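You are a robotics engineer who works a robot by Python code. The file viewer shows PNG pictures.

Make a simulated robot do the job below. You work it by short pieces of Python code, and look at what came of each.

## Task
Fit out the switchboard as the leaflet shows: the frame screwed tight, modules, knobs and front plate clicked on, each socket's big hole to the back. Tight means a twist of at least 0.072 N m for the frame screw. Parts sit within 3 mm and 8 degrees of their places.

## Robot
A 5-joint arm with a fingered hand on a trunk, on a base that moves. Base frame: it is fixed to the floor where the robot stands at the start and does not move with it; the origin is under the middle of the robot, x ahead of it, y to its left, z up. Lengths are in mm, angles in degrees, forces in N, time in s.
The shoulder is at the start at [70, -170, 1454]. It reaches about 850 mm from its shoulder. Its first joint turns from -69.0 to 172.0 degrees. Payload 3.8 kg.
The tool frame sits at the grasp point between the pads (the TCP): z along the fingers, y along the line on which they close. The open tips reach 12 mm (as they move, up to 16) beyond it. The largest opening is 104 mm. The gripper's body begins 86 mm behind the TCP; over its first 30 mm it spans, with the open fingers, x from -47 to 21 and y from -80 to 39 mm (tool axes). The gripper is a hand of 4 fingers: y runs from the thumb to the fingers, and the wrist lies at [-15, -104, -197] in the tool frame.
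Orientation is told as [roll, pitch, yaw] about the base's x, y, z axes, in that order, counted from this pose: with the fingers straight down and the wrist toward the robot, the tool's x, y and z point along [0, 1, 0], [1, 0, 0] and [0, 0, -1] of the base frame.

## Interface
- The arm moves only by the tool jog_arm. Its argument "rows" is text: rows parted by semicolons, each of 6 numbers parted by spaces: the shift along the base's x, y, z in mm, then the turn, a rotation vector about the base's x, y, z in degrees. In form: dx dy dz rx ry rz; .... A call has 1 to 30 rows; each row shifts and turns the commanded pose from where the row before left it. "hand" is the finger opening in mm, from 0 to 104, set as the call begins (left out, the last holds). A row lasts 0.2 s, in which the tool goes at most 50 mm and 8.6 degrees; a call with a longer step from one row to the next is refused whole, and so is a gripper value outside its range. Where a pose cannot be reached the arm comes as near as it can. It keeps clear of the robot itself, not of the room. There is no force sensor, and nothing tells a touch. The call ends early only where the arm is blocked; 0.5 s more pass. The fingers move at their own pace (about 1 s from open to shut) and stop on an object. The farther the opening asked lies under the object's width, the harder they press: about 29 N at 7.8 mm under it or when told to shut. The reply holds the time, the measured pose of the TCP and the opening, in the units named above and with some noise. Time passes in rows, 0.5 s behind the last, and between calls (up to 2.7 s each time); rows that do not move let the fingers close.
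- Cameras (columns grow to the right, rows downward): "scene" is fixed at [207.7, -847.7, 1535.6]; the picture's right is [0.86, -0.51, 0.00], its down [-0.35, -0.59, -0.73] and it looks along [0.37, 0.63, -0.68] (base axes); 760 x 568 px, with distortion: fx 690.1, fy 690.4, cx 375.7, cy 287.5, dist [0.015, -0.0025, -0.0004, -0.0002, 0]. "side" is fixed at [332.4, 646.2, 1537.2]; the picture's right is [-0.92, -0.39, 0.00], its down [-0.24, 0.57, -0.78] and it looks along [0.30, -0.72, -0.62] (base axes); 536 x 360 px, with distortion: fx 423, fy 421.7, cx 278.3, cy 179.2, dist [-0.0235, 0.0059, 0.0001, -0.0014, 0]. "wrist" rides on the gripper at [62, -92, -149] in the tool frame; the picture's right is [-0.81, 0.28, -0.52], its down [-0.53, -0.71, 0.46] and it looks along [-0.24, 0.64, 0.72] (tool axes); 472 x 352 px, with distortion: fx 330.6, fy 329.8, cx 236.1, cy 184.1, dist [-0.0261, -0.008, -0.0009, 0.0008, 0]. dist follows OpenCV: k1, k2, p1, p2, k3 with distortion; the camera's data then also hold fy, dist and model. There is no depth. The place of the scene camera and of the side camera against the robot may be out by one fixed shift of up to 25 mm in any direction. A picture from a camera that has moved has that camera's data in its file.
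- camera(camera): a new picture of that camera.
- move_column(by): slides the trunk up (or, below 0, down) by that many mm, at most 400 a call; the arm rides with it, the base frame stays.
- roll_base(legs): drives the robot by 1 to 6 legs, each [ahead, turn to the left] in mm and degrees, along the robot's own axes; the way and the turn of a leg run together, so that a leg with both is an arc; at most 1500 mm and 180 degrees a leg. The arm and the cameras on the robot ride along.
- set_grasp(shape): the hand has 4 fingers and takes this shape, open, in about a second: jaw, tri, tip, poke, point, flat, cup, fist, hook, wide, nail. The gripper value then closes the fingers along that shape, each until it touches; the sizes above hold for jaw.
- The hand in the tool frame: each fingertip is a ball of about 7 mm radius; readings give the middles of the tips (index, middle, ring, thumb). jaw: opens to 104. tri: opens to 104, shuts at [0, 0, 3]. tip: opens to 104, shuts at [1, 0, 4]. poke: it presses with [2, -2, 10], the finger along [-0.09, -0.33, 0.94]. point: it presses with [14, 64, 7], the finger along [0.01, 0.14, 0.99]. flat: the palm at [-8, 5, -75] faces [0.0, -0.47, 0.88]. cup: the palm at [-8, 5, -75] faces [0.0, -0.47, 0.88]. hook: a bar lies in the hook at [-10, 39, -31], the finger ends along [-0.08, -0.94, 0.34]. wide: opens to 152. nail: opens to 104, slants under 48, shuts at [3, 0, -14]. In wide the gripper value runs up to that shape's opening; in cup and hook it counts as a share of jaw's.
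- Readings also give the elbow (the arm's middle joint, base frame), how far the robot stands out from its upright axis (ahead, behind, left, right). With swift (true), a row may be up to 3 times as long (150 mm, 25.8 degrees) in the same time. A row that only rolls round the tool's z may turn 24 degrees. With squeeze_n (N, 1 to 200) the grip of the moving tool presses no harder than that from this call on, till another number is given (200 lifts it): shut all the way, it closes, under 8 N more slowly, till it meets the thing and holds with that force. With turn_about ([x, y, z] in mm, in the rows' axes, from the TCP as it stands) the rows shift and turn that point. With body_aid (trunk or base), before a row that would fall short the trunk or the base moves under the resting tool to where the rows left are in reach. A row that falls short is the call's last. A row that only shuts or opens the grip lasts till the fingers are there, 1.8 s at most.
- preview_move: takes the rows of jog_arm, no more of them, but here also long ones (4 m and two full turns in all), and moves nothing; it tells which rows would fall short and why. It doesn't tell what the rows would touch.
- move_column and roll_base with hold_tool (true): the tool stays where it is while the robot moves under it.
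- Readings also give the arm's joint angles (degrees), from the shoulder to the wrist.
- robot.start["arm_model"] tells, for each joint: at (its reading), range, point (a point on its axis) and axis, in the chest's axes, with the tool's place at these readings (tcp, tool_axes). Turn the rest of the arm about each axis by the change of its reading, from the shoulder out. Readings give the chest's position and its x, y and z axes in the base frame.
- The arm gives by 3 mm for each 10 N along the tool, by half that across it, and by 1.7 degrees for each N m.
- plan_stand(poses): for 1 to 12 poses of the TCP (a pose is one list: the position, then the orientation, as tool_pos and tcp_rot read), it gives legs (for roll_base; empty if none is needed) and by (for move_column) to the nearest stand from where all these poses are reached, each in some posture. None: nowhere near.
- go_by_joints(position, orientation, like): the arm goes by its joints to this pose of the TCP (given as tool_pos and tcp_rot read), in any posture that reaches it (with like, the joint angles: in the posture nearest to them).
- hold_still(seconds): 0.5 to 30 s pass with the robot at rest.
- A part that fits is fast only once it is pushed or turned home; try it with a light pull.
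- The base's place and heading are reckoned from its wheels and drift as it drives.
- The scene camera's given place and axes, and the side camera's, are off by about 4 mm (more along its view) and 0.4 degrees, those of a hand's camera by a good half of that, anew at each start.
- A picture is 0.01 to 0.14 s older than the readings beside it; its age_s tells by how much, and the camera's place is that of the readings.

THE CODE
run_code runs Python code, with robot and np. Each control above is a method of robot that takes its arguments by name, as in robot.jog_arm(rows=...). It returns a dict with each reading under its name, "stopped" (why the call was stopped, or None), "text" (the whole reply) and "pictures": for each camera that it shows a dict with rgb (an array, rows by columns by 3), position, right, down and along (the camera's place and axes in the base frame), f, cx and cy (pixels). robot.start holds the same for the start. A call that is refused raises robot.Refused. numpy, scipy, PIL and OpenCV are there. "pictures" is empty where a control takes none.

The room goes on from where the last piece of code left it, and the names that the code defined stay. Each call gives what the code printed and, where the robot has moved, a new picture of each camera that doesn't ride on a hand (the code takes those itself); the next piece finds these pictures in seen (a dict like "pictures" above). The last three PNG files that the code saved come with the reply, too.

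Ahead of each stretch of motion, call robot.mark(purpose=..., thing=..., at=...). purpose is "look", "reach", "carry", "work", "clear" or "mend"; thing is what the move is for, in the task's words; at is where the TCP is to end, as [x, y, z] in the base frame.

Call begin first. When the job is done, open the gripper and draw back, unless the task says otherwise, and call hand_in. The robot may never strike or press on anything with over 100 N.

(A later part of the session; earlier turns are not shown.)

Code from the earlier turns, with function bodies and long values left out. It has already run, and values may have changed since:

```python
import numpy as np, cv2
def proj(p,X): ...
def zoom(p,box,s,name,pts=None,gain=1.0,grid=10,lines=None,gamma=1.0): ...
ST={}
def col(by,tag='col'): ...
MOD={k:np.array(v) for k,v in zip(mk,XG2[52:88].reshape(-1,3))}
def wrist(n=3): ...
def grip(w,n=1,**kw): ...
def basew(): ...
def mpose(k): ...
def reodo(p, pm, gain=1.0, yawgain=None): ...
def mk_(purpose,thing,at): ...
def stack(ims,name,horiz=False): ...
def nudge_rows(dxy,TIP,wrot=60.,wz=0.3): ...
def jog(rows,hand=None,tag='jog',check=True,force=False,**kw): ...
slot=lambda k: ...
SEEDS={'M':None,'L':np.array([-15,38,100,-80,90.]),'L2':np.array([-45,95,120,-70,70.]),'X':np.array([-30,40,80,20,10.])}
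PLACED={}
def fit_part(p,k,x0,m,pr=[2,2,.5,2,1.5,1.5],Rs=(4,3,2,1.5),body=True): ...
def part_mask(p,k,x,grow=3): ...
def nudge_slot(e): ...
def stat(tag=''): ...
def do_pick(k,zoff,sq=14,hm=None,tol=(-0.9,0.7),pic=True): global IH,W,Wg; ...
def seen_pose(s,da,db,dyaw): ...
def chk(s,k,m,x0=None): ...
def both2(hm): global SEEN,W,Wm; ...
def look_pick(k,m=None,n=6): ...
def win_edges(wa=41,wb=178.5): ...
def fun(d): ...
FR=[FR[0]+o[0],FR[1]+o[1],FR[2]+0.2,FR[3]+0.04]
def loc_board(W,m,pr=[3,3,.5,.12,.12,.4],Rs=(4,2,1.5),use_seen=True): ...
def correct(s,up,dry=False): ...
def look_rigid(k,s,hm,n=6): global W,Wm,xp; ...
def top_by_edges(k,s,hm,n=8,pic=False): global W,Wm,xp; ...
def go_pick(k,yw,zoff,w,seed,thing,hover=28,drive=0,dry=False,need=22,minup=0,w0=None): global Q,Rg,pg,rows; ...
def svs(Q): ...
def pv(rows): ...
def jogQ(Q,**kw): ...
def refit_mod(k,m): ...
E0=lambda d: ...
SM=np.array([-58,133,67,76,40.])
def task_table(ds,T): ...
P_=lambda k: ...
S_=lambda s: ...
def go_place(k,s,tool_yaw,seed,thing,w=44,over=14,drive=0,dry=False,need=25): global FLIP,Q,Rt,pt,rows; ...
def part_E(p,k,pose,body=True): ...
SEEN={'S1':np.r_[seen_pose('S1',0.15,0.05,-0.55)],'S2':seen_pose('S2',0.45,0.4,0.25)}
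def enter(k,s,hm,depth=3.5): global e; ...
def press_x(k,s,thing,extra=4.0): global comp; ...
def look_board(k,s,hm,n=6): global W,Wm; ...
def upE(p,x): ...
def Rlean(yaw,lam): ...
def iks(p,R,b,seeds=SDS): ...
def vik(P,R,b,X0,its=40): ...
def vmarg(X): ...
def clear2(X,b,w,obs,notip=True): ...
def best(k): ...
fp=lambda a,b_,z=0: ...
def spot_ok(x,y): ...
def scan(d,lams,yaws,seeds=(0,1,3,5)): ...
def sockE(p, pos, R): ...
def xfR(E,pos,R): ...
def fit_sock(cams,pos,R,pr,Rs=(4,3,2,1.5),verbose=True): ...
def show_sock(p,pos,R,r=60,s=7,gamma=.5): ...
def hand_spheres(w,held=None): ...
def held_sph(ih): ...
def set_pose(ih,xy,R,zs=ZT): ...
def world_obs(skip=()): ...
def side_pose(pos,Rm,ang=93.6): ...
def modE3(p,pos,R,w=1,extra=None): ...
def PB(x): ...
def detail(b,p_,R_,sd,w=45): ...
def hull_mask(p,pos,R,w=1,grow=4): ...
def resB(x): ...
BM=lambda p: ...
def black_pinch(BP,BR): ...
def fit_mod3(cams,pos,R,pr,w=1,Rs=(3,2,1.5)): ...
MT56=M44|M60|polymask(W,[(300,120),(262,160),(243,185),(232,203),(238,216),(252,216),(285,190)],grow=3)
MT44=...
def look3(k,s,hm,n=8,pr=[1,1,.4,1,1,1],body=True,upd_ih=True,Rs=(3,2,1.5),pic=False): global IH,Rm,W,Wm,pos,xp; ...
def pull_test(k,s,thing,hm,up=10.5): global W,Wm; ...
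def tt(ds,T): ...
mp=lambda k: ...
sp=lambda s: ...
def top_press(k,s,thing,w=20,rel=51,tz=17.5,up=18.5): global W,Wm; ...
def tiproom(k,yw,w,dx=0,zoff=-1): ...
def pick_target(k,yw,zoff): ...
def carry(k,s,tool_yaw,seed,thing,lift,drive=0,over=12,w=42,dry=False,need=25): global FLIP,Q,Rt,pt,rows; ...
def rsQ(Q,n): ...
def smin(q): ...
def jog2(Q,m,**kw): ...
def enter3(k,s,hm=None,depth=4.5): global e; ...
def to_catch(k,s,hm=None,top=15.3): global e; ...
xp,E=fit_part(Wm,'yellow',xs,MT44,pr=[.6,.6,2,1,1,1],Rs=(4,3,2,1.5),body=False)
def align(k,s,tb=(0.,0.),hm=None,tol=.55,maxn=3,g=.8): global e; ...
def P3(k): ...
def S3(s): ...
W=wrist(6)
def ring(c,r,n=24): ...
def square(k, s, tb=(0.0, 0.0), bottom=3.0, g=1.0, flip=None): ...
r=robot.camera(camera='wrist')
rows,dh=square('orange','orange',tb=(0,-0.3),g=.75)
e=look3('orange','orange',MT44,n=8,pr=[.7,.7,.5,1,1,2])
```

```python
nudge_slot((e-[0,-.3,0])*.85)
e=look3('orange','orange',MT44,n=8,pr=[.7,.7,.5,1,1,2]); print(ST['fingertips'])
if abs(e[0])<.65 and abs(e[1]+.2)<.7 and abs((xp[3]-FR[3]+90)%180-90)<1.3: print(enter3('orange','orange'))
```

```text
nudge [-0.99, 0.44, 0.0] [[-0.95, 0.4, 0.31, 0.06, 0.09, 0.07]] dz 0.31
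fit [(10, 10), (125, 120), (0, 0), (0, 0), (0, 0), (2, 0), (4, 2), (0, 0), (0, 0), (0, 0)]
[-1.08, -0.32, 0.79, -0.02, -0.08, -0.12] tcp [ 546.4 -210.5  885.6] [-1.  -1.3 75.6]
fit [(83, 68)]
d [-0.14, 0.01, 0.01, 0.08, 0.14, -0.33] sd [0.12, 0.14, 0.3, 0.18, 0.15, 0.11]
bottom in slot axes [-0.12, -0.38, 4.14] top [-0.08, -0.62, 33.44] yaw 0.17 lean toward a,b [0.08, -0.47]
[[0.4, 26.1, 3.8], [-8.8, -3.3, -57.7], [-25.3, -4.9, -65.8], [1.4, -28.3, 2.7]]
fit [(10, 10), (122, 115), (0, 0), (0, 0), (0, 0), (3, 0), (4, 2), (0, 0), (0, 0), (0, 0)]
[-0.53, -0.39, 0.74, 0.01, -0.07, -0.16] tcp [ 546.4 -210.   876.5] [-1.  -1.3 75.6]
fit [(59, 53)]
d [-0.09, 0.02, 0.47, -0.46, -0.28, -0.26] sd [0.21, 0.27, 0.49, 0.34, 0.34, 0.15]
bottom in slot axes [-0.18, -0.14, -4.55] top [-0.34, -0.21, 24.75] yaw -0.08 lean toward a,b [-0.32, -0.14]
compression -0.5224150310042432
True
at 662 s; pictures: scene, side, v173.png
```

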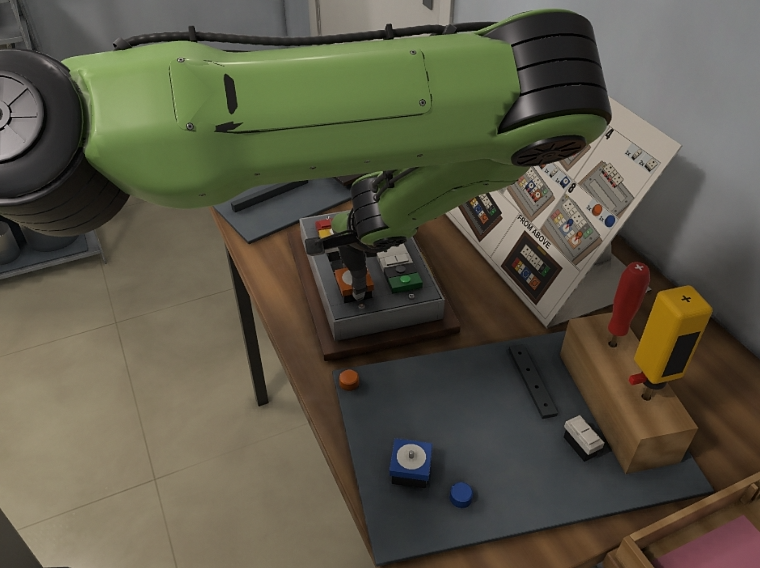

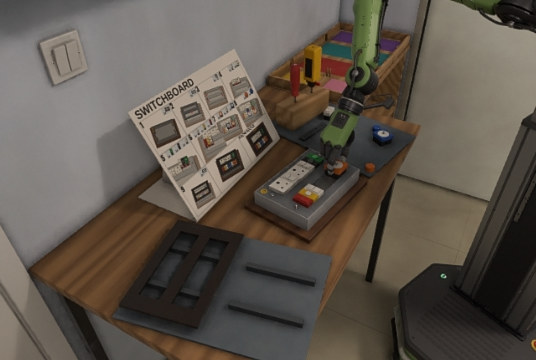

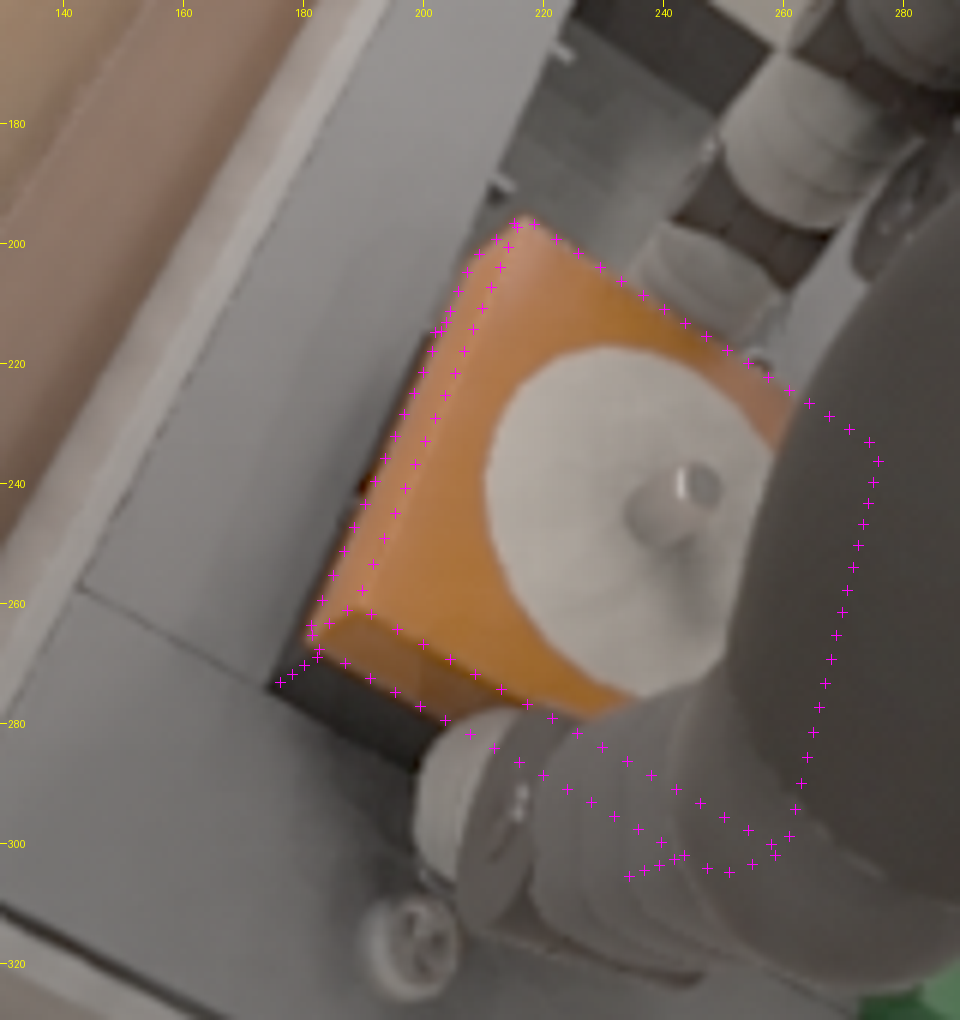

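```python
print(to_catch('orange','orange'))
```

```text
t 663.1 z 867.8 rot [-0.9, -1.3, 76.1] gap 38.3 tips [0.4, 26.1, 3.8] [-8.8, -3.3, -57.7] [1.4, -28.3, 2.7] trunk 216.0
fit [(10, 10), (116, 112), (0, 0), (0, 0), (0, 0), (4, 1), (4, 1), (0, 0), (0, 0), (0, 0)]
[-0.43, 0.48, 0.47, -0.05, -0.07, -0.14] tcp [ 546.1 -209.6  868.3] [-1.  -1.2 75.6]
fit [(55, 52)]
d [-0.15, 0.07, 0.58, -1.17, -2.62, -0.22] sd [0.24, 0.3, 0.58, 0.4, 0.34, 0.15]
bottom in slot axes [0.4, 0.21, -12.56] top [-1.02, 0.22, 16.7] yaw -0.08 lean toward a,b [-2.79, 0.01]
compression 1.296634052015179 tcp 15.031232666288588
16.73880894362394
at 663 s; pictures: scene, side, a.png
```

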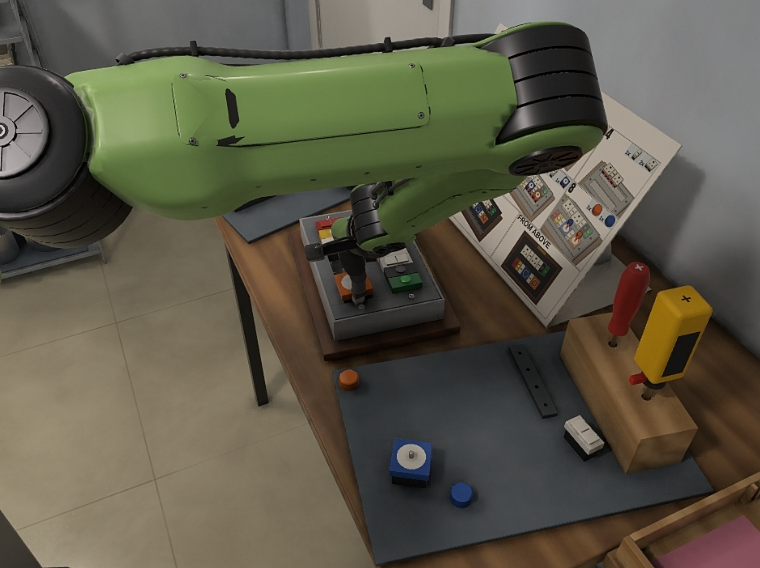

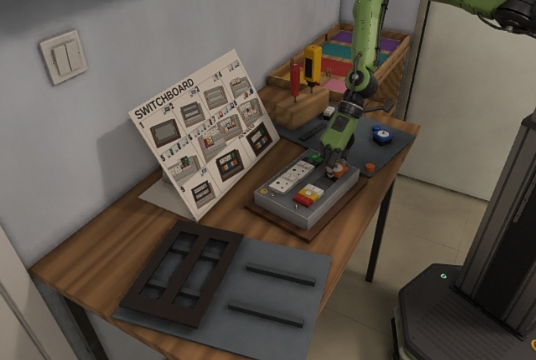

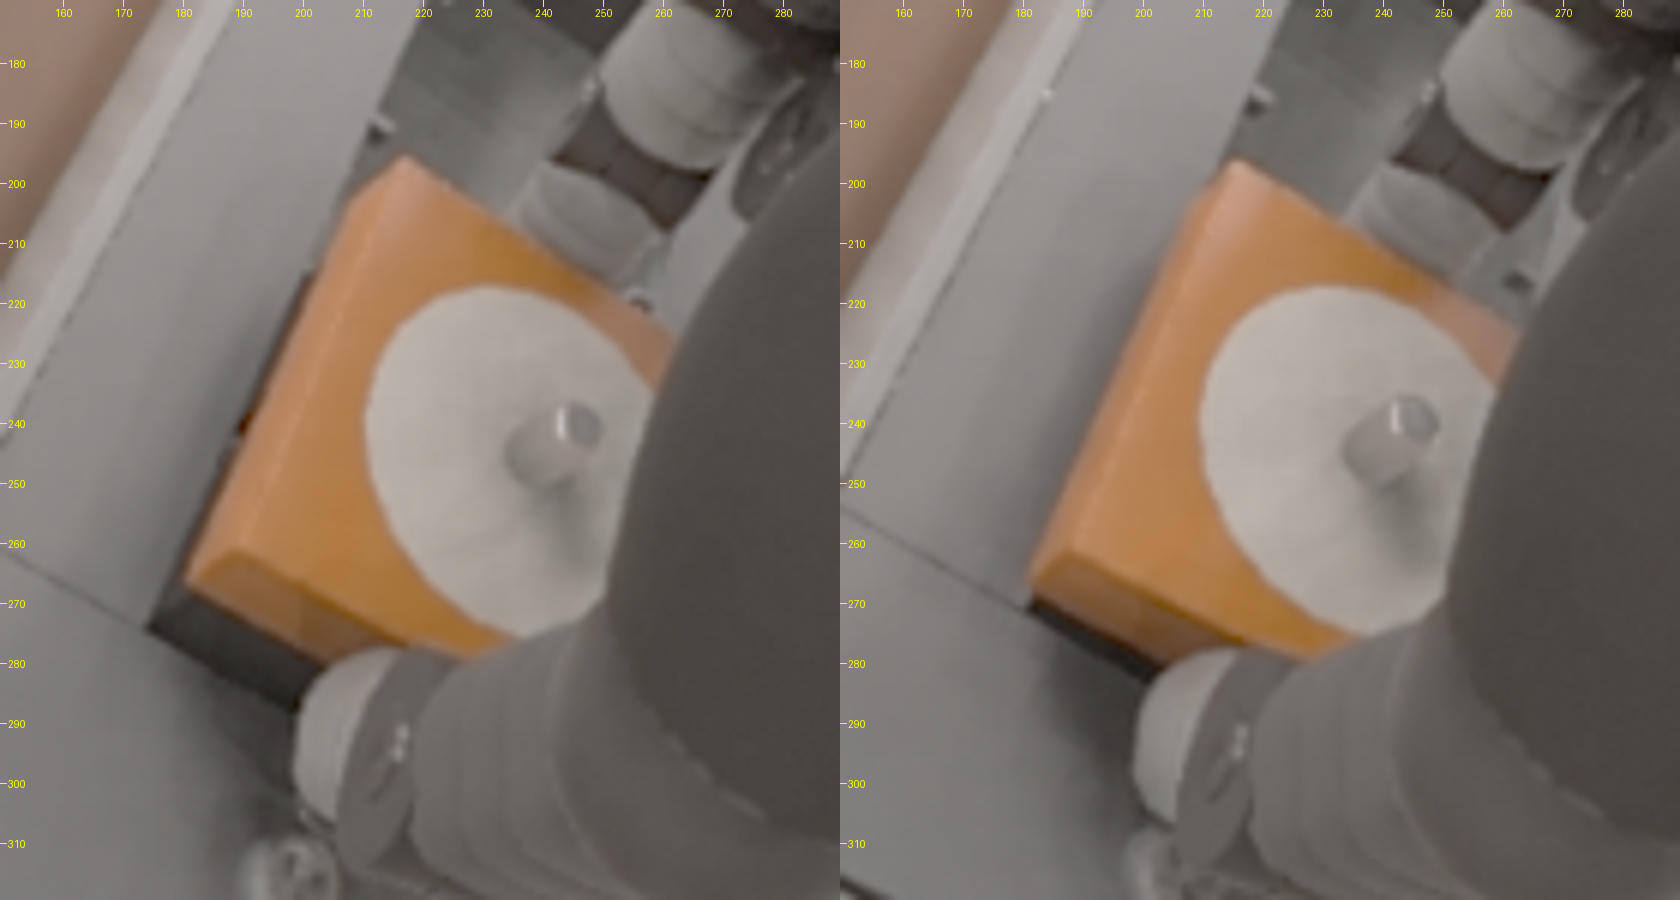

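```python
print(top_press('orange','orange','orange dimmer',w=23,tz=16.3,up=19))
```

```text
grip 51 gap 49.7 tips [[0.7, 33.0, 5.2], [-8.7, -3.3, -48.1], [-24.4, -7.3, -55.9], [1.3, -30.8, 2.8]] t 664.6
grip 23 gap 20.2 tips [[1.1, 10.3, 2.1], [-9.1, -4.2, -49.4], [-24.8, -7.2, -56.8], [0.9, -14.2, 2.2]] t 666.9
press t 667.8 z 876.0 rot [-1.3, -0.6, 76.1] gap 24.6 tips [0.1, 18.3, 3.6] [-8.8, -3.7, -46.8] [-4.2, -22.6, 2.4] trunk 214.0
tcp 22.94602685873099 compression 6.646026858730988
22.94602685873099
at 668 s; pictures: scene, side, b.png
```

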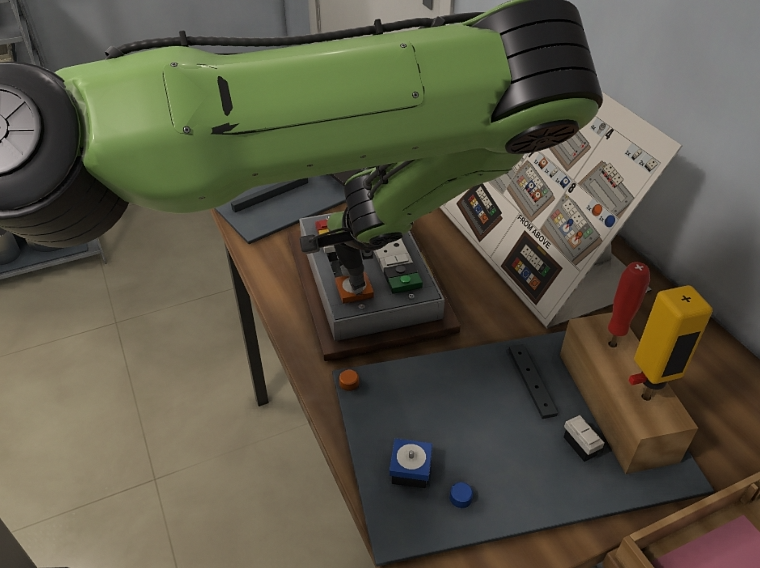

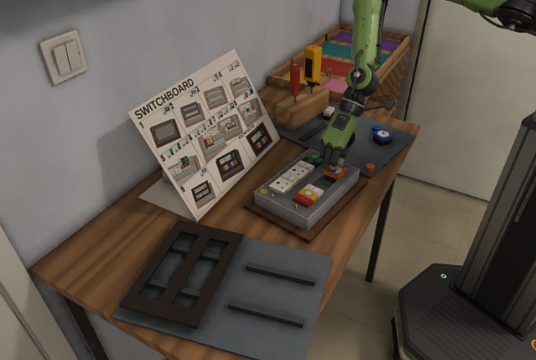

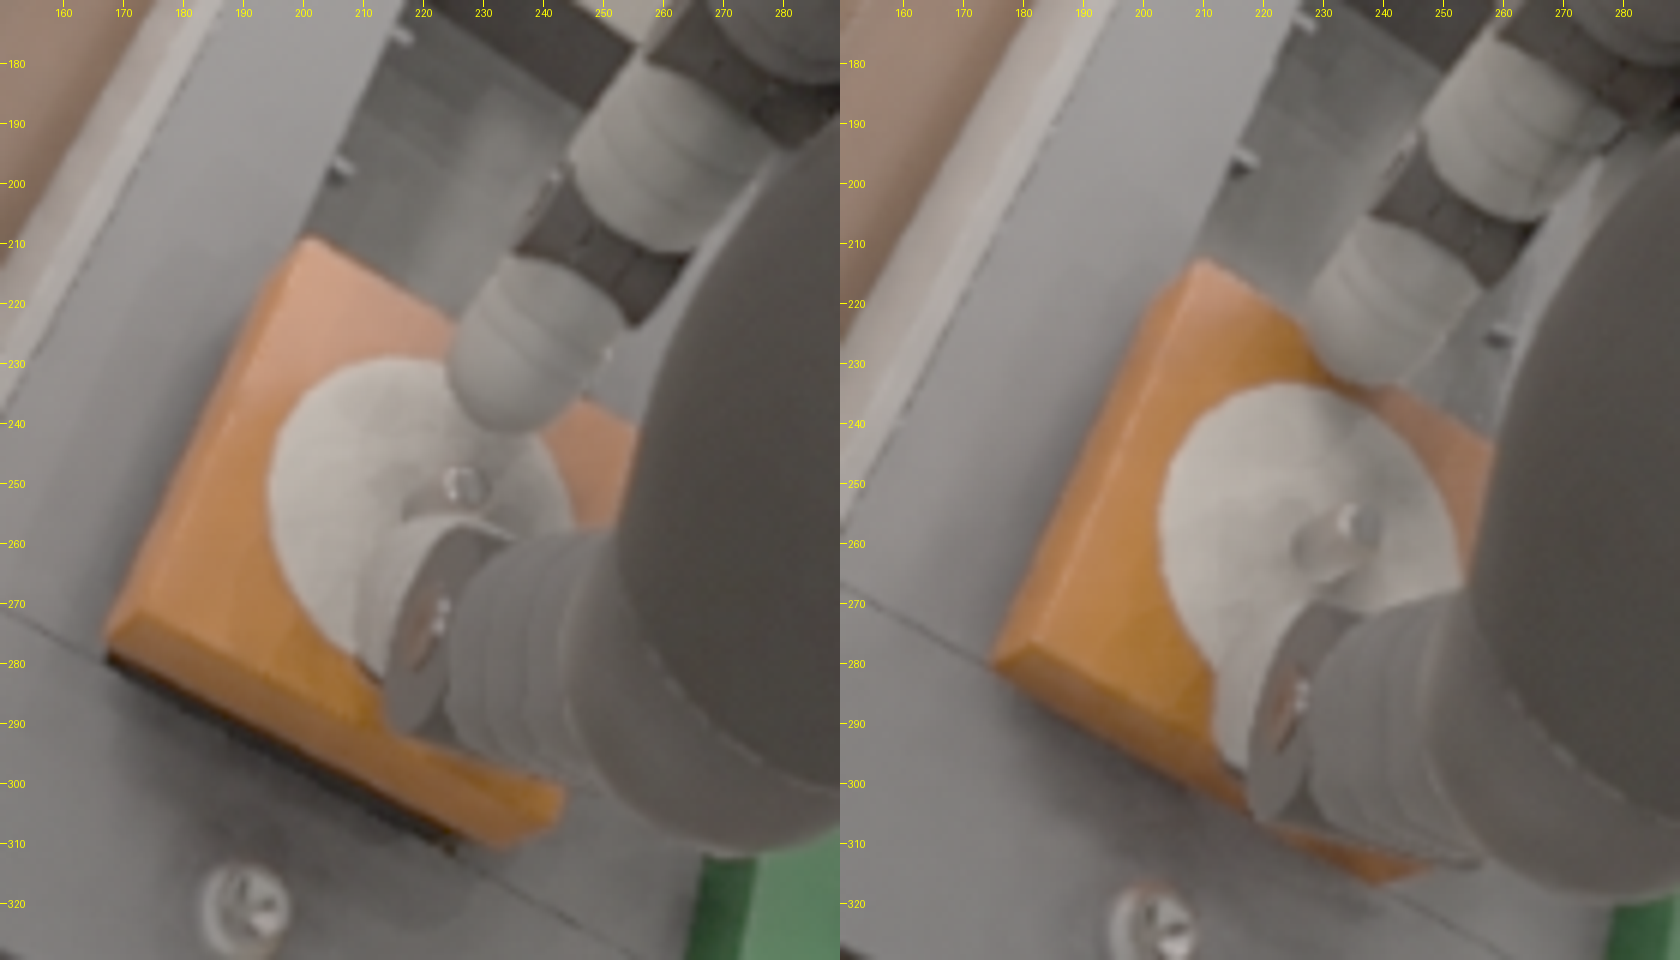

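```python
pull_test('orange','orange','orange dimmer',MT44)
W=wrist(8); Wm=loc_board(W,MT44|part_mask(W,'orange',seen_pose('orange',0,0,0)))
x2=chk('orange','orange',MT44)
```

```text
grip 51 gap 49.0 tips [[0.5, 31.8, 3.6], [-8.8, -3.7, -46.8], [-25.1, -7.3, -55.0], [0.3, -33.4, 2.6]] t 669.6
grip 0 gap 44.1 tips [[-0.3, 25.9, 3.6], [-8.6, -4.5, -51.0], [-25.8, -6.0, -58.6], [-1.0, -35.6, 2.9]] t 675.7
pull t 677.3 z 871.9 rot [-1.0, -1.4, 76.0] gap 38.4 tips [-0.3, 25.9, 3.6] [-8.6, -4.5, -51.0] [0.6, -29.7, 3.0] trunk 212.0
tcp from 16.401317851708654 to 18.24246081287913
fit [(12, 12), (128, 125), (0, 0), (0, 0), (0, 0), (4, 1), (4, 1), (0, 0), (0, 0), (0, 0)]
[-1.25, -1.09, -0.0, 0.0, 0.01, 0.01] tcp [ 545.8 -209.5  871.5] [-1.  -1.3 75.6]
fit [(48, 48)]
part [547.98, -209.87, 863.91, -15.05, 0.06, -0.39] d [0.05, 0.18, -0.09, -0.31, 0.06, -0.39] sd [0.25, 0.29, 0.61, 0.18, 0.39, 0.34]
bottom in slot axes [0.2, 0.21, -18.69] top [0.0, 0.18, 10.61] yaw -0.31 lean toward a,b [-0.39, -0.06]
at 677 s; pictures: scene, side, a.png
```

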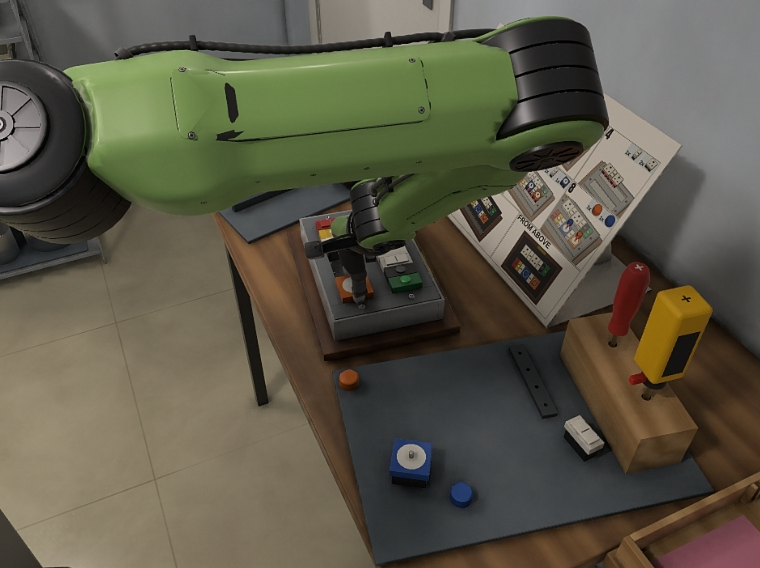

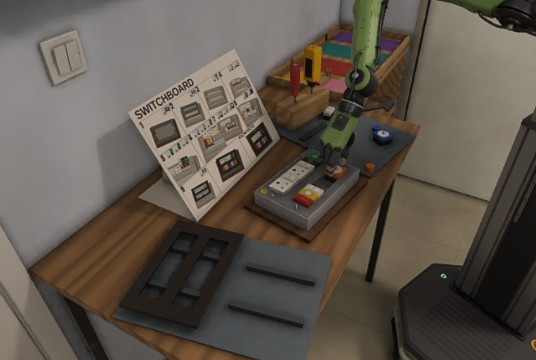

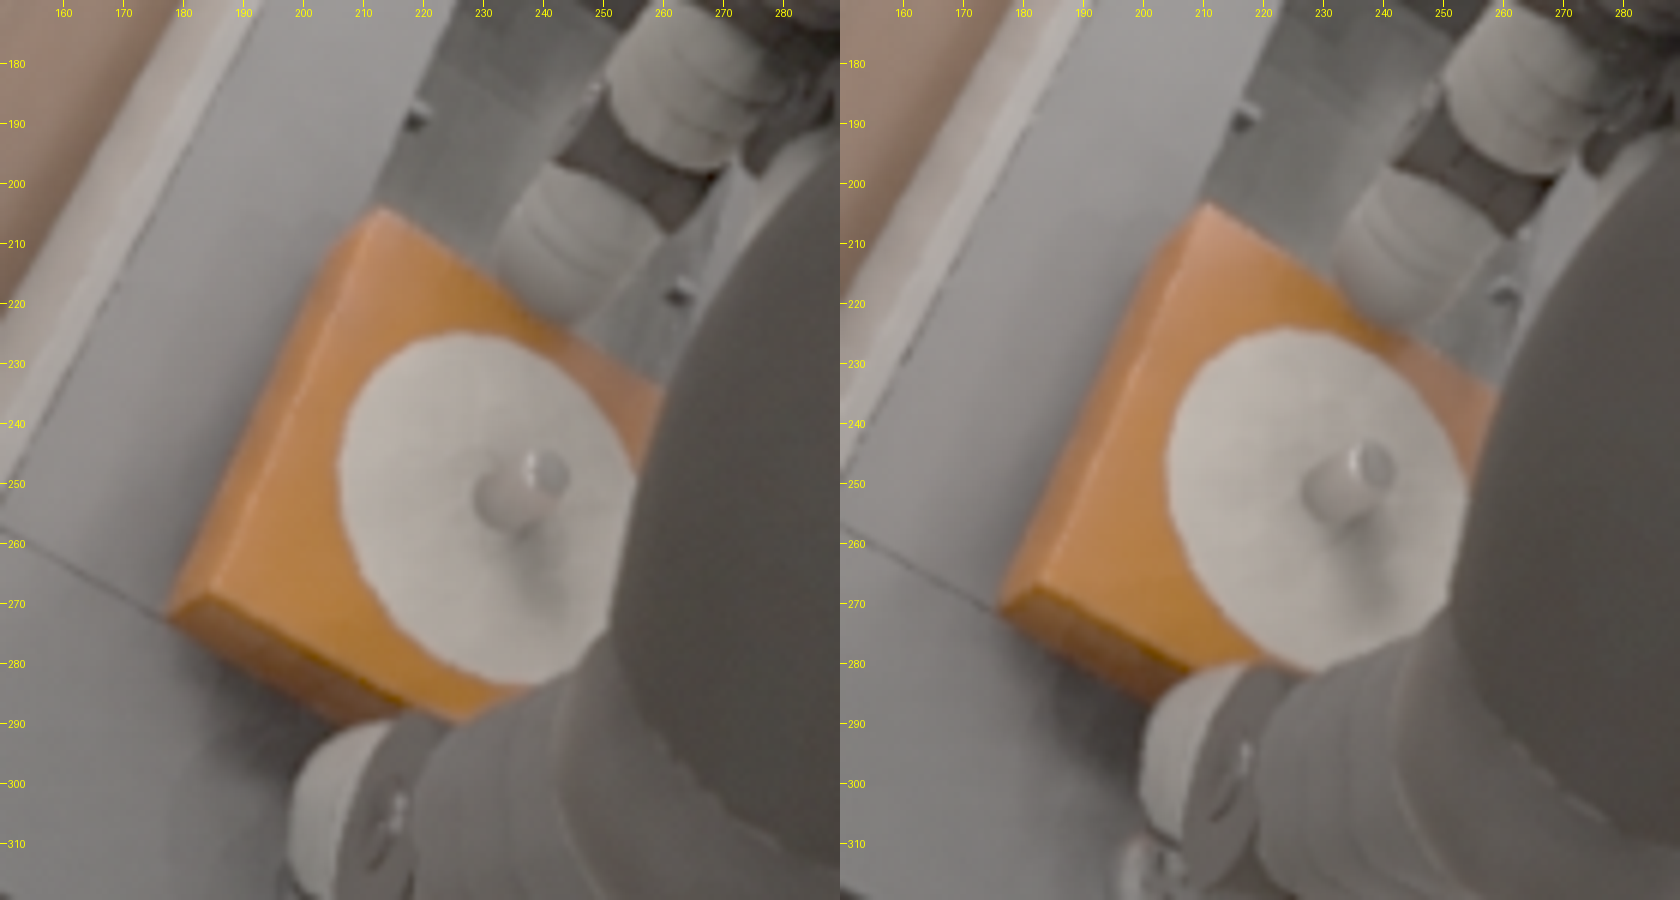

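```python
robot.mark(**mk_('work','orange dimmer (light pull)',np.r_[slot('orange')[:2],FR[2]+18]))
col(-4.8); stat(); Wp=wrist(5); print(Wp['tp'][2]-FR[2])
col(5); stat(); W=wrist(6); print(W['tp'][2]-FR[2])
stack([zoom(p,(150,170,290,320),6,None,gamma=.45) for p in (Wp,W)],'a.png',True)
Wm=loc_board(W,MT44|part_mask(W,'orange',seen_pose('orange',0,0,0))); x2=chk('orange','orange',MT44)
```

```text
t 677.9 z 868.1 rot [-1.0, -1.6, 76.0] gap 38.4 tips [-0.3, 25.9, 3.6] [-8.6, -4.5, -51.0] [0.6, -29.7, 3.0] trunk 217.0
14.265033382175375
 t 678.5 z 871.5 rot [-1.0, -1.4, 76.1] gap 38.2 tips [0.3, 25.6, 5.0] [-8.6, -4.5, -51.0] [0.6, -29.7, 3.0] trunk 212.0
17.38316560564772
fit [(12, 12), (121, 117), (0, 0), (0, 0), (0, 0), (4, 1), (4, 3), (0, 0), (0, 0), (0, 0)]
[-0.49, -0.84, 0.57, -0.04, -0.05, -0.04] tcp [ 546.5 -209.6  871.2] [-1.  -1.3 75.6]
fit [(50, 50)]
part [547.89, -209.99, 864.08, -15.14, -0.13, -0.3] d [-0.04, 0.06, 0.08, -0.4, -0.13, -0.3] sd [0.23, 0.28, 0.58, 0.17, 0.4, 0.31]
bottom in slot axes [0.1, -0.02, -18.52] top [-0.06, 0.05, 10.78] yaw -0.4 lean toward a,b [-0.3, 0.13]
at 679 s; pictures: scene, side, a.png
```

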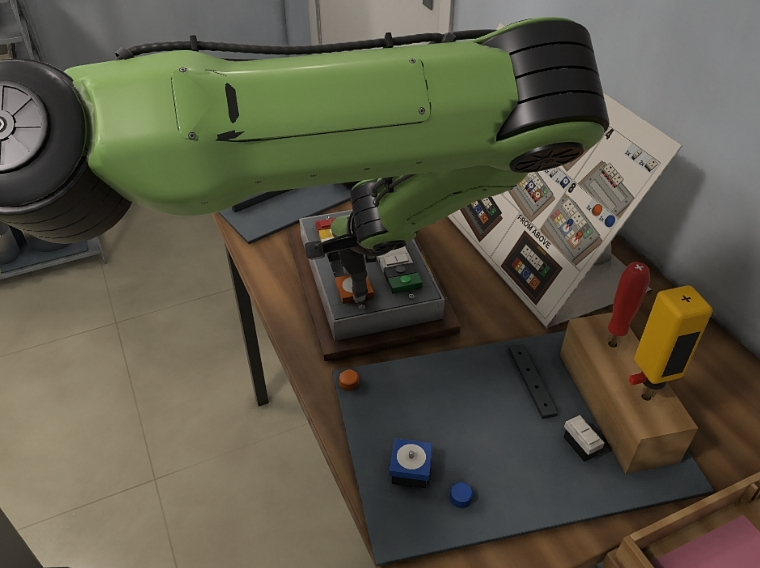

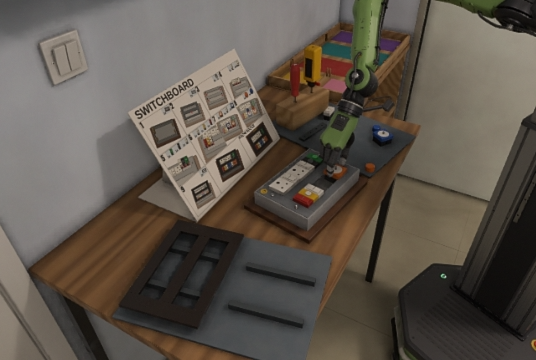

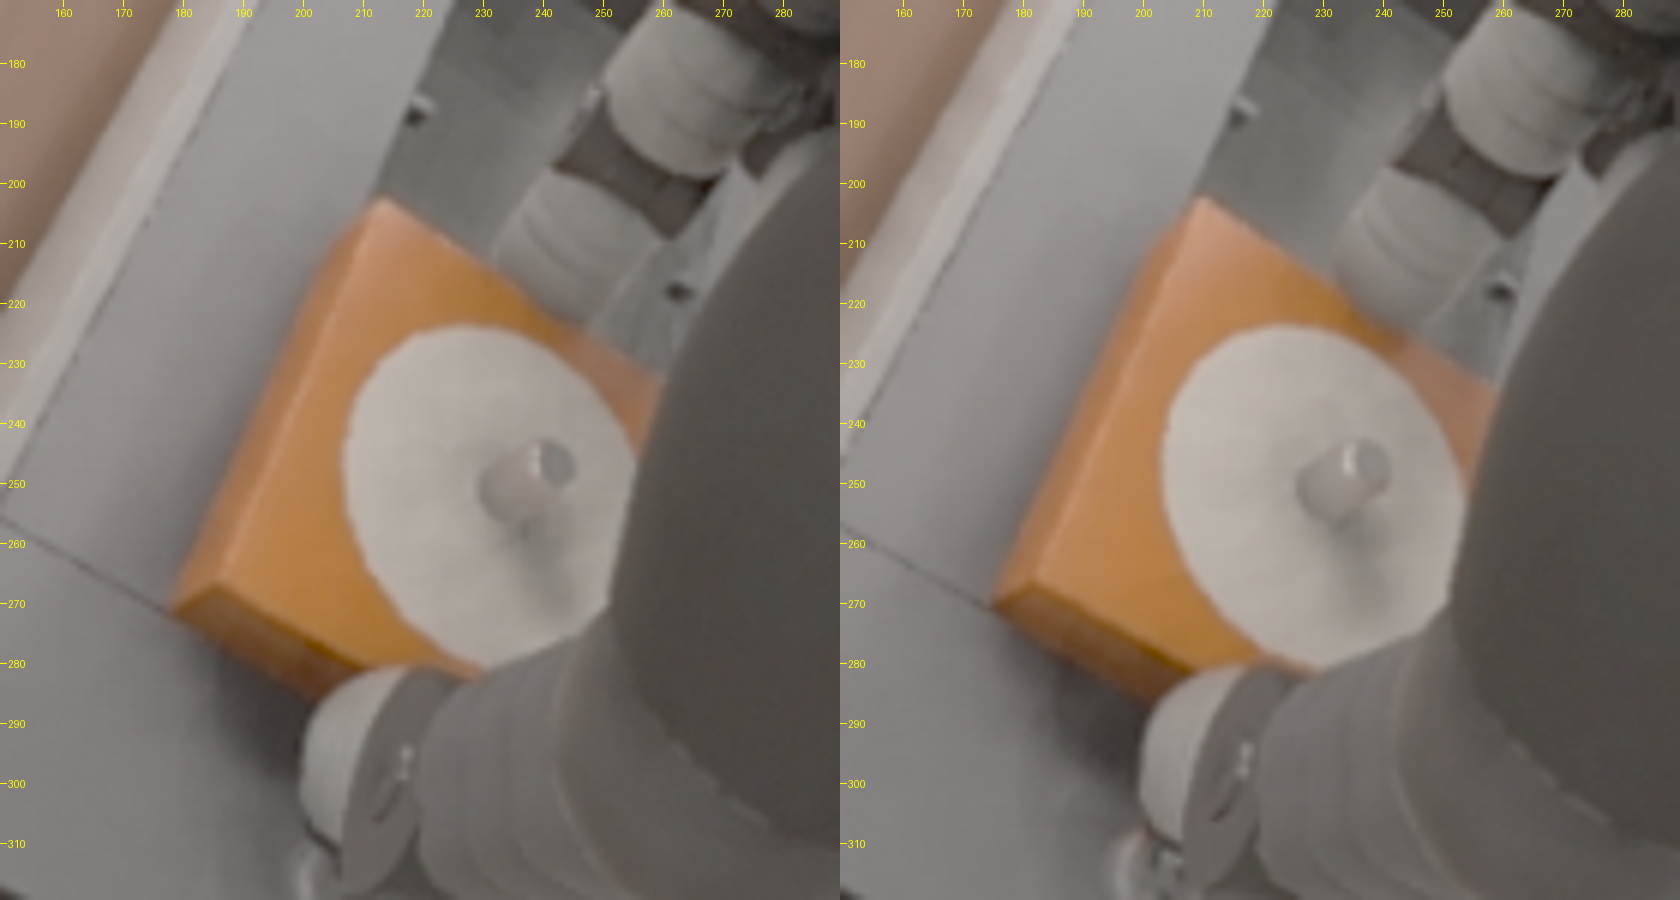

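```python
PLACED['orange']='orange'; SEEN['orange']=seen_pose('orange',0,0.1,-.3)
reodo(W,Wm,.6,.2)
print([ (n,np.round(c),np.round(hf)) for n,c,hf,y in world_obs() if 'orange' in n or 'knob' in n])
print(tiproom('blue',-39.4,55))
obs=world_obs(('blue',))
for yw in (-39.4,):
    for lam in (0,-5,5):
        detail(basew(),P3('blue'),Rlean(yw,lam),SEEDS['L'],55)
for lam in (0,-5): detail(basew(),S3('blue'),Rlean(FR[3]+180,lam),SM,45)
go_pick('blue',-39.4,-1.0,55,SEEDS['L'],'blue dimmer',minup=32,dry=True)
```

```text
[('orange', array([ 548., -210.,  858.]), array([22., 22.,  8.])), ('orange-shaft', array([ 548., -210.,  870.]), array([11, 11,  9])), ('knobblue', array([ 505., -531.,  813.]), array([11, 11,  7])), ('knoborange', array([ 478., -319.,  813.]), array([11, 11,  7]))]
(18.9, 'knobblue')
[  43. -370.   61.] [ -53.   46.  122.  -87.  134. 1351.] 0.0 m13 ['upper 313 table', 'fore 173 table', 'wrist 113 table', 'cam 144 knoborange'] [[0.2, -0.1, -0.35, 0.21, -0.17, 1.25], [0.18, -0.09, 0.08, -0.2, -0.15, -0.31]]
[  43. -370.   61.] [ -47.   41.  116.  -89.  124. 1377.] 0.0 m19 ['upper 307 table', 'fore 173 table', 'wrist 113 table', 'cam 136 knoborange'] [[0.19, -0.06, -0.35, 0.21, -0.14, 1.18], [0.14, -0.04, 0.11, -0.21, -0.1, -0.49]]
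[  43. -370.   61.] [ -62.   55.  129.  -86.  148. 1317.] 0.0 m4 ['upper 307 driver', 'fore 171 table', 'wrist 111 table', 'cam 153 knoborange'] [[0.23, -0.18, -0.35, 0.22, -0.26, 1.31], [0.26, -0.2, 0.03, -0.18, -0.29, -0.04]]
[  43. -370.   61.] [ -52.  136.   83.   64.   45. 1122.] 0.0 m11 ['upper 294 table', 'fore 137 W2', 'wrist 78 W2', 'cam 121 black'] [[-0.01, -0.01, -0.25, 0.24, -0.01, -0.65], [0.29, 0.13, -0.05, 0.26, 0.24, -2.67]]
[  43. -370.   61.] [ -51.  133.   86.   59.   41. 1134.] 0.0 m14 ['upper 296 driver', 'fore 139 W4', 'wrist 80 W2', 'cam 115 green'] [[-0.01, -0.0, -0.24, 0.24, -0.0, -0.63], [0.26, 0.13, -0.03, 0.21, 0.23, -2.33]]
pick [ -53.1   46.1  121.8  -87.   134.  1350.3] 0.01 mg 12.92
plan cost 5.6 viol 0.5 rows 19 maxstep 20 mm 7.4 deg 4.5 joint
   0 [ 548. -209.  974.] tilt 2 [-51.  98. 117. -19.  86.] 85 tip orange-shaft
   1 [ 546. -217.  968.] tilt 1 [-52.  96. 118. -22.  88.] 79 tip orange-shaft
   2 [ 545. -227.  961.] tilt 1 [-52.  94. 119. -25.  89.] 71 tip orange-shaft
   4 [ 540. -252.  947.] tilt 1 [-54.  89. 121. -33.  94.] 56 tip orange-shaft
   8 [ 527. -315.  919.] tilt 4 [-56.  77. 124. -50. 105.] 57 tip box
   12 [ 510. -387.  896.] tilt 4 [-56.  64. 126. -68. 117.] 72 tip blue
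   16 [ 490. -447.  876.] tilt 2 [-55.  52. 124. -81. 128.] 29 tip blue
   18 [ 480. -467.  867.] tilt 0 [-54.  48. 123. -85. 132.] 21 tip blue
   19 [ 476. -473.  863.] tilt 0 [-53.  46. 122. -87. 134.] 18 tip blue
at 679 s; pictures: none, as the robot has not moved
```

```python
robot.mark(**mk_('clear','orange dimmer',np.r_[slot('orange')[:2],FR[2]+50]))
grip(52,1,squeeze_n=8)
go_pick('blue',-39.4,-1.0,55,SEEDS['L'],'blue dimmer',minup=32)
```

```text
grip 52 gap 51.3 tips [[-0.6, 33.0, 3.6], [-9.3, -3.9, -47.0], [-25.0, -7.5, -56.3], [-0.1, -34.7, 2.8]] t 679.5
pick [ -52.9   46.   121.8  -87.   133.8 1350.4] 0.01 mg 13.05
plan cost 5.6 viol 0.5 rows 19 maxstep 19 mm 7.4 deg 4.5 joint
   0 [ 548. -210.  974.] tilt 2 [-51.  98. 117. -19.  86.] 85 tip orange-shaft
   1 [ 546. -218.  968.] tilt 1 [-52.  96. 118. -22.  88.] 79 tip orange-shaft
   2 [ 544. -228.  962.] tilt 1 [-52.  94. 119. -25.  89.] 71 tip orange-shaft
   4 [ 540. -252.  947.] tilt 1 [-54.  89. 121. -33.  94.] 56 tip orange-shaft
   8 [ 527. -316.  919.] tilt 4 [-56.  77. 124. -50. 105.] 57 tip box
   12 [ 510. -387.  896.] tilt 4 [-56.  64. 126. -68. 117.] 71 tip blue
   16 [ 490. -447.  876.] tilt 2 [-55.  52. 124. -81. 128.] 29 tip blue
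   18 [ 480. -467.  867.] tilt 0 [-54.  48. 123. -85. 132.] 21 tip blue
   19 [ 476. -473.  863.] tilt 0 [-53.  46. 122. -87. 134.] 18 tip blue
 t 685.6 tcp [474.8, -470.8, 862.2] [0.0, 0.2, -39.3] gap 53.6 q [-52.8  45.7 121.9 -87.2 133.8] h 1377.3 base [  41.  -371.5   61.6] model err [ 1.3 -0.1  1. ] [-0.02, 0.02, 0.01] 
fit [(75, 54), (76, 68)]
[0.61, 1.1, -0.41, -0.04, -0.02, -0.02] tcp [ 474.2 -471.5  861.3] [ -0.    0.2 -39.7]
['W3', 'blue'] off [-0.03, 2.19, 25.47] yaw err -0.31
at 686 s; pictures: scene, side
```

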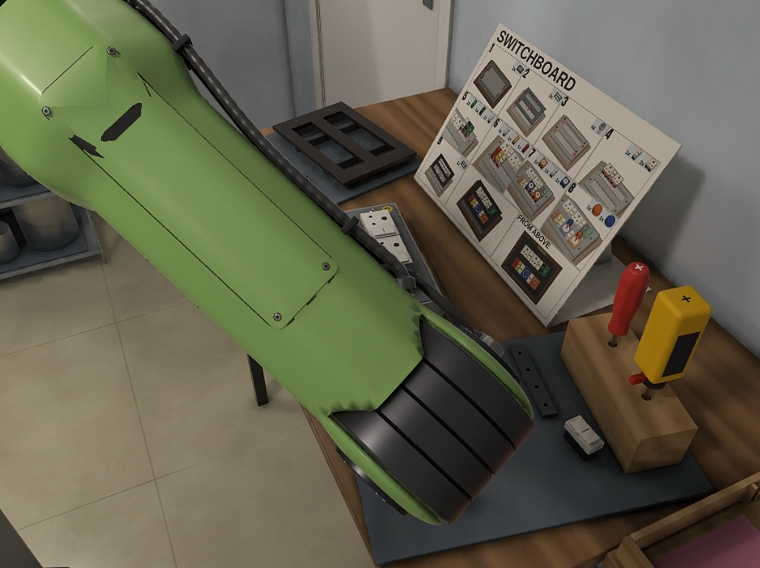

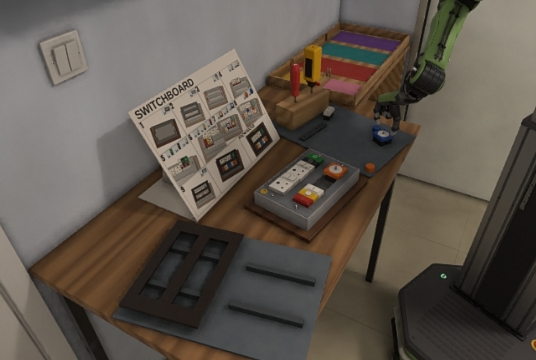

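```python
W2_=wrist(12)
Wd_=dict(Wm); Wd_['rgb']=W2_['rgb']
x,E=fit_part(Wm,'blue',mpose('blue'),MT56,pr=[2,2,.12,2,.3,.3])
x9=mpose('blue').copy(); x9[3]+=90
x9,E9=fit_part(Wm,'blue',x9,MT56,pr=[2,2,.12,2,.3,.3])
a=zoom(Wd_,(140,180,270,320),7,None,pts=proj(Wd_,E[:,:3]),gamma=.5); b_=zoom(Wd_,(140,180,270,320),7,None,pts=proj(Wd_,E9[:,:3]),gamma=.5)
stack([a,b_],'a.png',True)
zoom(W2_,(0,0,472,352),2,'b.png',gamma=.6); WBL=Wd_
```

```text
fit [(105, 95)]
part [475.87, -472.56, 835.94, -39.59, 0.37, -0.08] d [0.1, 0.26, 0.1, -0.19, 0.37, -0.08] sd [0.05, 0.07, 0.11, 0.13, 0.15, 0.14]
fit [(84, 57)]
part [475.58, -472.89, 835.86, 51.4, -0.24, -0.27] d [-0.18, -0.07, 0.01, 0.81, -0.24, -0.27] sd [0.06, 0.08, 0.12, 0.17, 0.23, 0.24]
at 686 s; pictures: a.png, b.png
```

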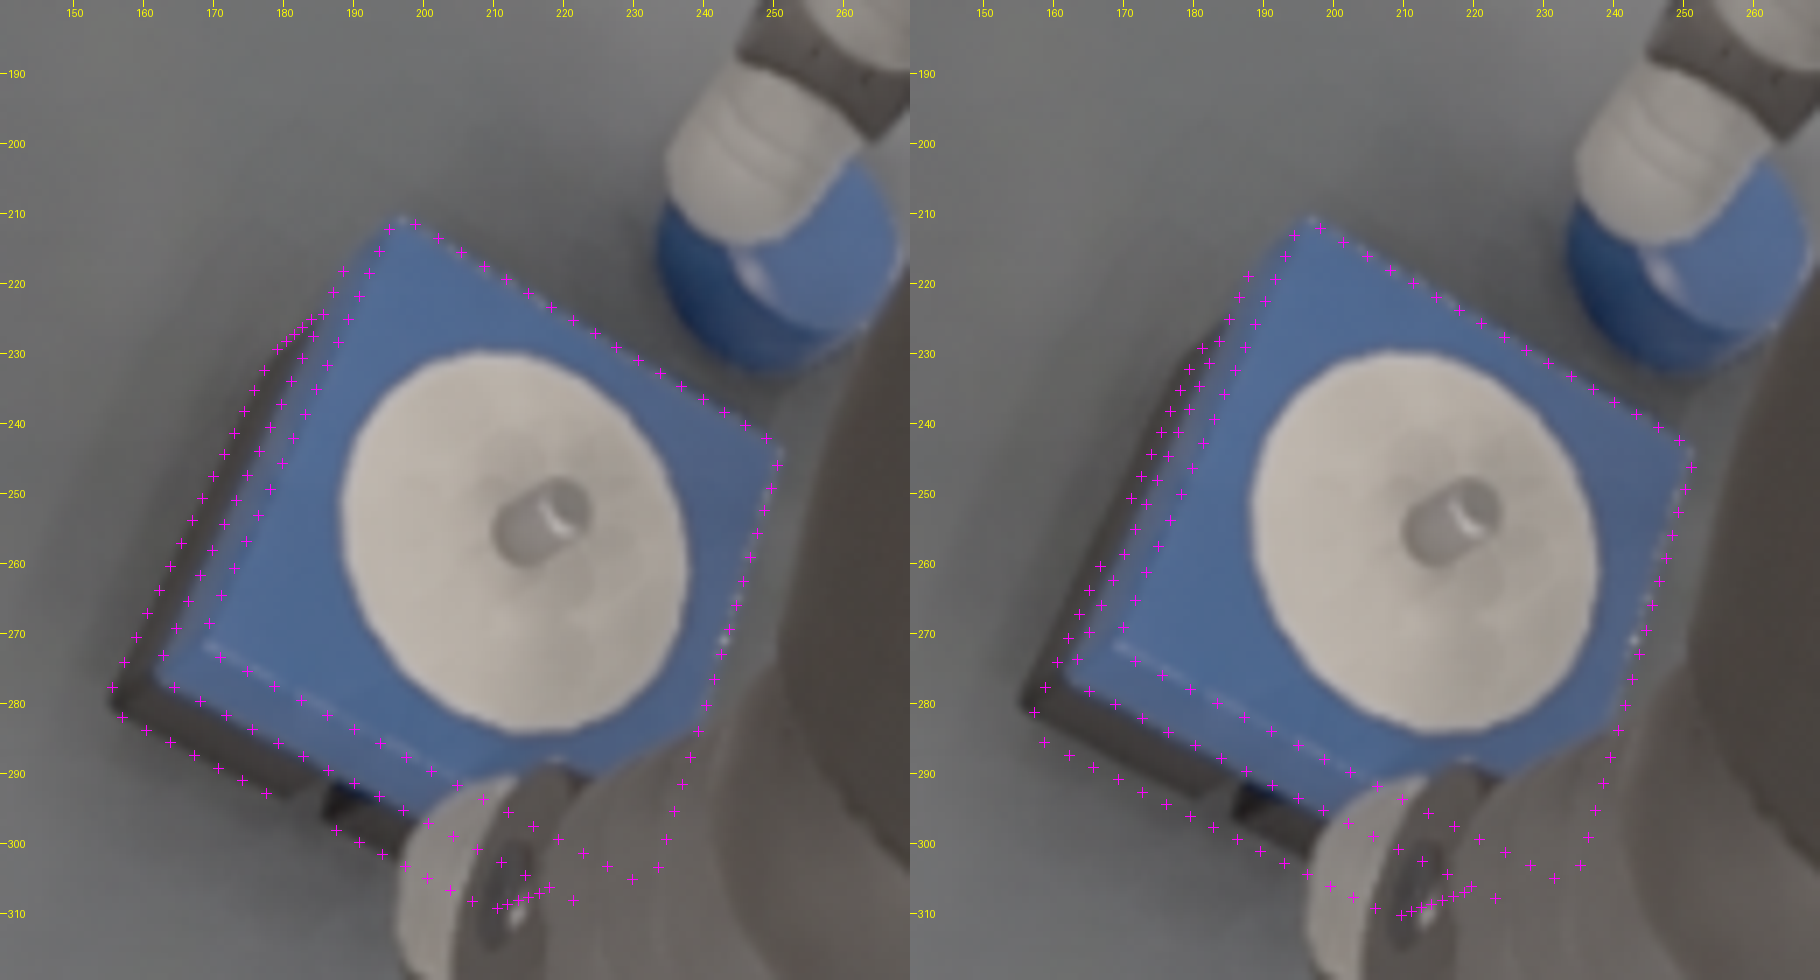

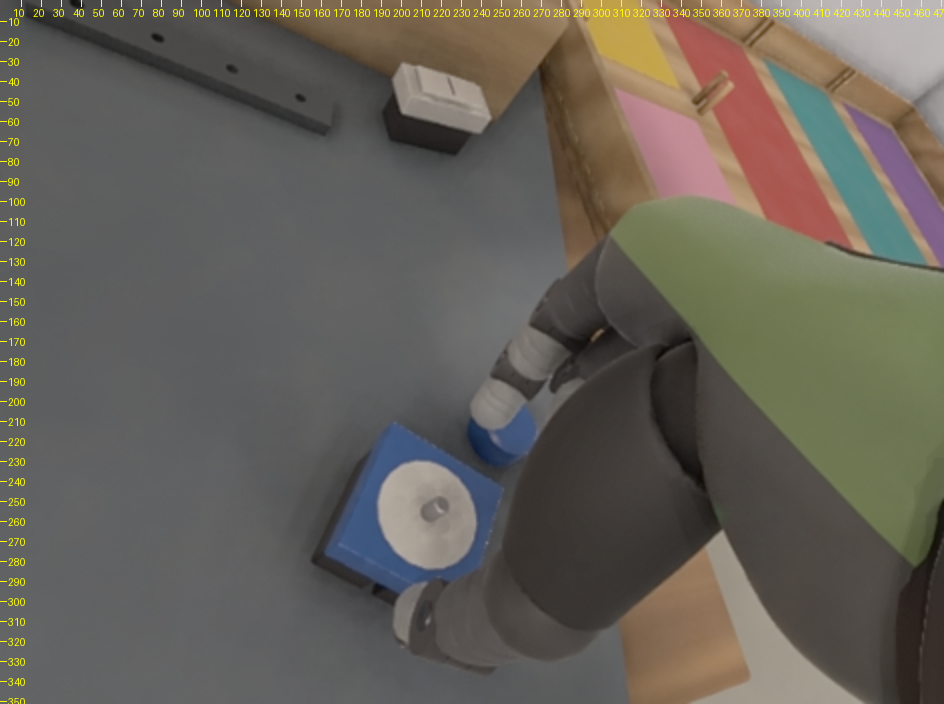

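```python
d=(np.r_[MOD['blue'][:2],0]-Wm['tp'])[:2]-(Wm['tR']@[0.2,-0.4,0])[:2]
rows,dq,dt=nudge_rows(d*.85,[0,0,3]); print(d,rows); jog(rows); look_pick('blue')
do_pick('blue',-0.8,sq=6,hm=MT44,tol=(-1.2,1.0))
carry('blue','blue',FR[3]+180,SM,'blue dimmer',25,dry=True)
```

```text
[ 1.8 -1.8] [[ 1.5 -1.5 -0.1 -0.2 -0.1 -0. ]]
fit [(75, 50), (74, 67)]
[-0.04, 1.73, -0.14, -0.04, -0.07, 0.05] tcp [ 476.  -473.1  861. ] [ -0.2  -0.1 -39.5]
['W3', 'blue'] off [0.13, -0.44, 25.19] yaw err -0.1
 t 687.5 z 837.2 rot [-0.2, -0.1, -39.2] gap 53.6 tips [-0.3, 33.7, 3.5] [-9.3, -3.9, -47.0] [-1.3, -35.5, 2.9] trunk 135.0
fit [(75, 55), (47, 36)]
[0.39, -0.23, -0.62, 0.02, 0.02, 0.0] tcp [ 476.3 -473.5  835.8] [ -0.2  -0.  -39.5]
off [0.2, -0.82, -0.07]
grip 0 gap 39.2 tips [[-0.5, 26.3, 3.6], [-8.6, -4.6, -50.9], [-25.2, -6.8, -59.8], [0.2, -28.9, 2.8]] t 688.8
fit [(75, 57)]
[-0.2, 0.05, -0.21, 0.05, 0.04, 0.0] tcp [ 475.9 -473.2  836.1] [ -0.2   0.  -39.5]
fit [(77, 64)]
part [476.11, -472.87, 835.87, -39.34, 0.3, 0.14] d [0.34, -0.05, 0.02, 0.06, 0.3, 0.14] sd [0.06, 0.07, 0.12, 0.13, 0.14, 0.15]
in hand [0.37, -0.01, 0.21] yaw in hand 0.14
place [565.2, -144.41, 864.21] [ -0.5  -0.1 165.1] [ -51.3  135.9   83.2   64.4   45.3 1120.6] 0.01 mg 11.12
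plan cost 17.5 viol 0.0 rows 30 maxstep 18 mm 7.5 deg 5.6 joint
   0 [ 476. -475.  861.] tilt 0 [-53.  46. 121. -87. 134.] 25 held knobblue
   1 [ 480. -464.  862.] tilt 1 [-54.  48. 122. -83. 131.] 29 held table
   2 [ 485. -452.  864.] tilt 3 [-54.  50. 122. -79. 128.] 30 held table
   5 [ 497. -415.  870.] tilt 6 [-56.  57. 122. -67. 120.] 34 held table
   10 [ 516. -348.  886.] tilt 9 [-58.  71. 119. -43. 105.] 40 held knoborange
   15 [ 531. -282.  917.] tilt 8 [-57.  88. 113. -17.  90.] 31 held box
   20 [ 544. -224.  968.] tilt 4 [-55. 104. 104.  11.  75.] 57 held orange-shaft
   25 [ 556. -180. 1041.] tilt 1 [-53. 121.  94.  39.  60.] 131 held orange-shaft
   29 [ 564. -151. 1106.] tilt 1 [-51. 133.  86.  60.  48.] 198 held orange-shaft
   30 [ 565. -144. 1122.] tilt 1 [-51. 136.  83.  64.  45.] 216 held orange-shaft
at 689 s; pictures: scene, side, v174.png
```

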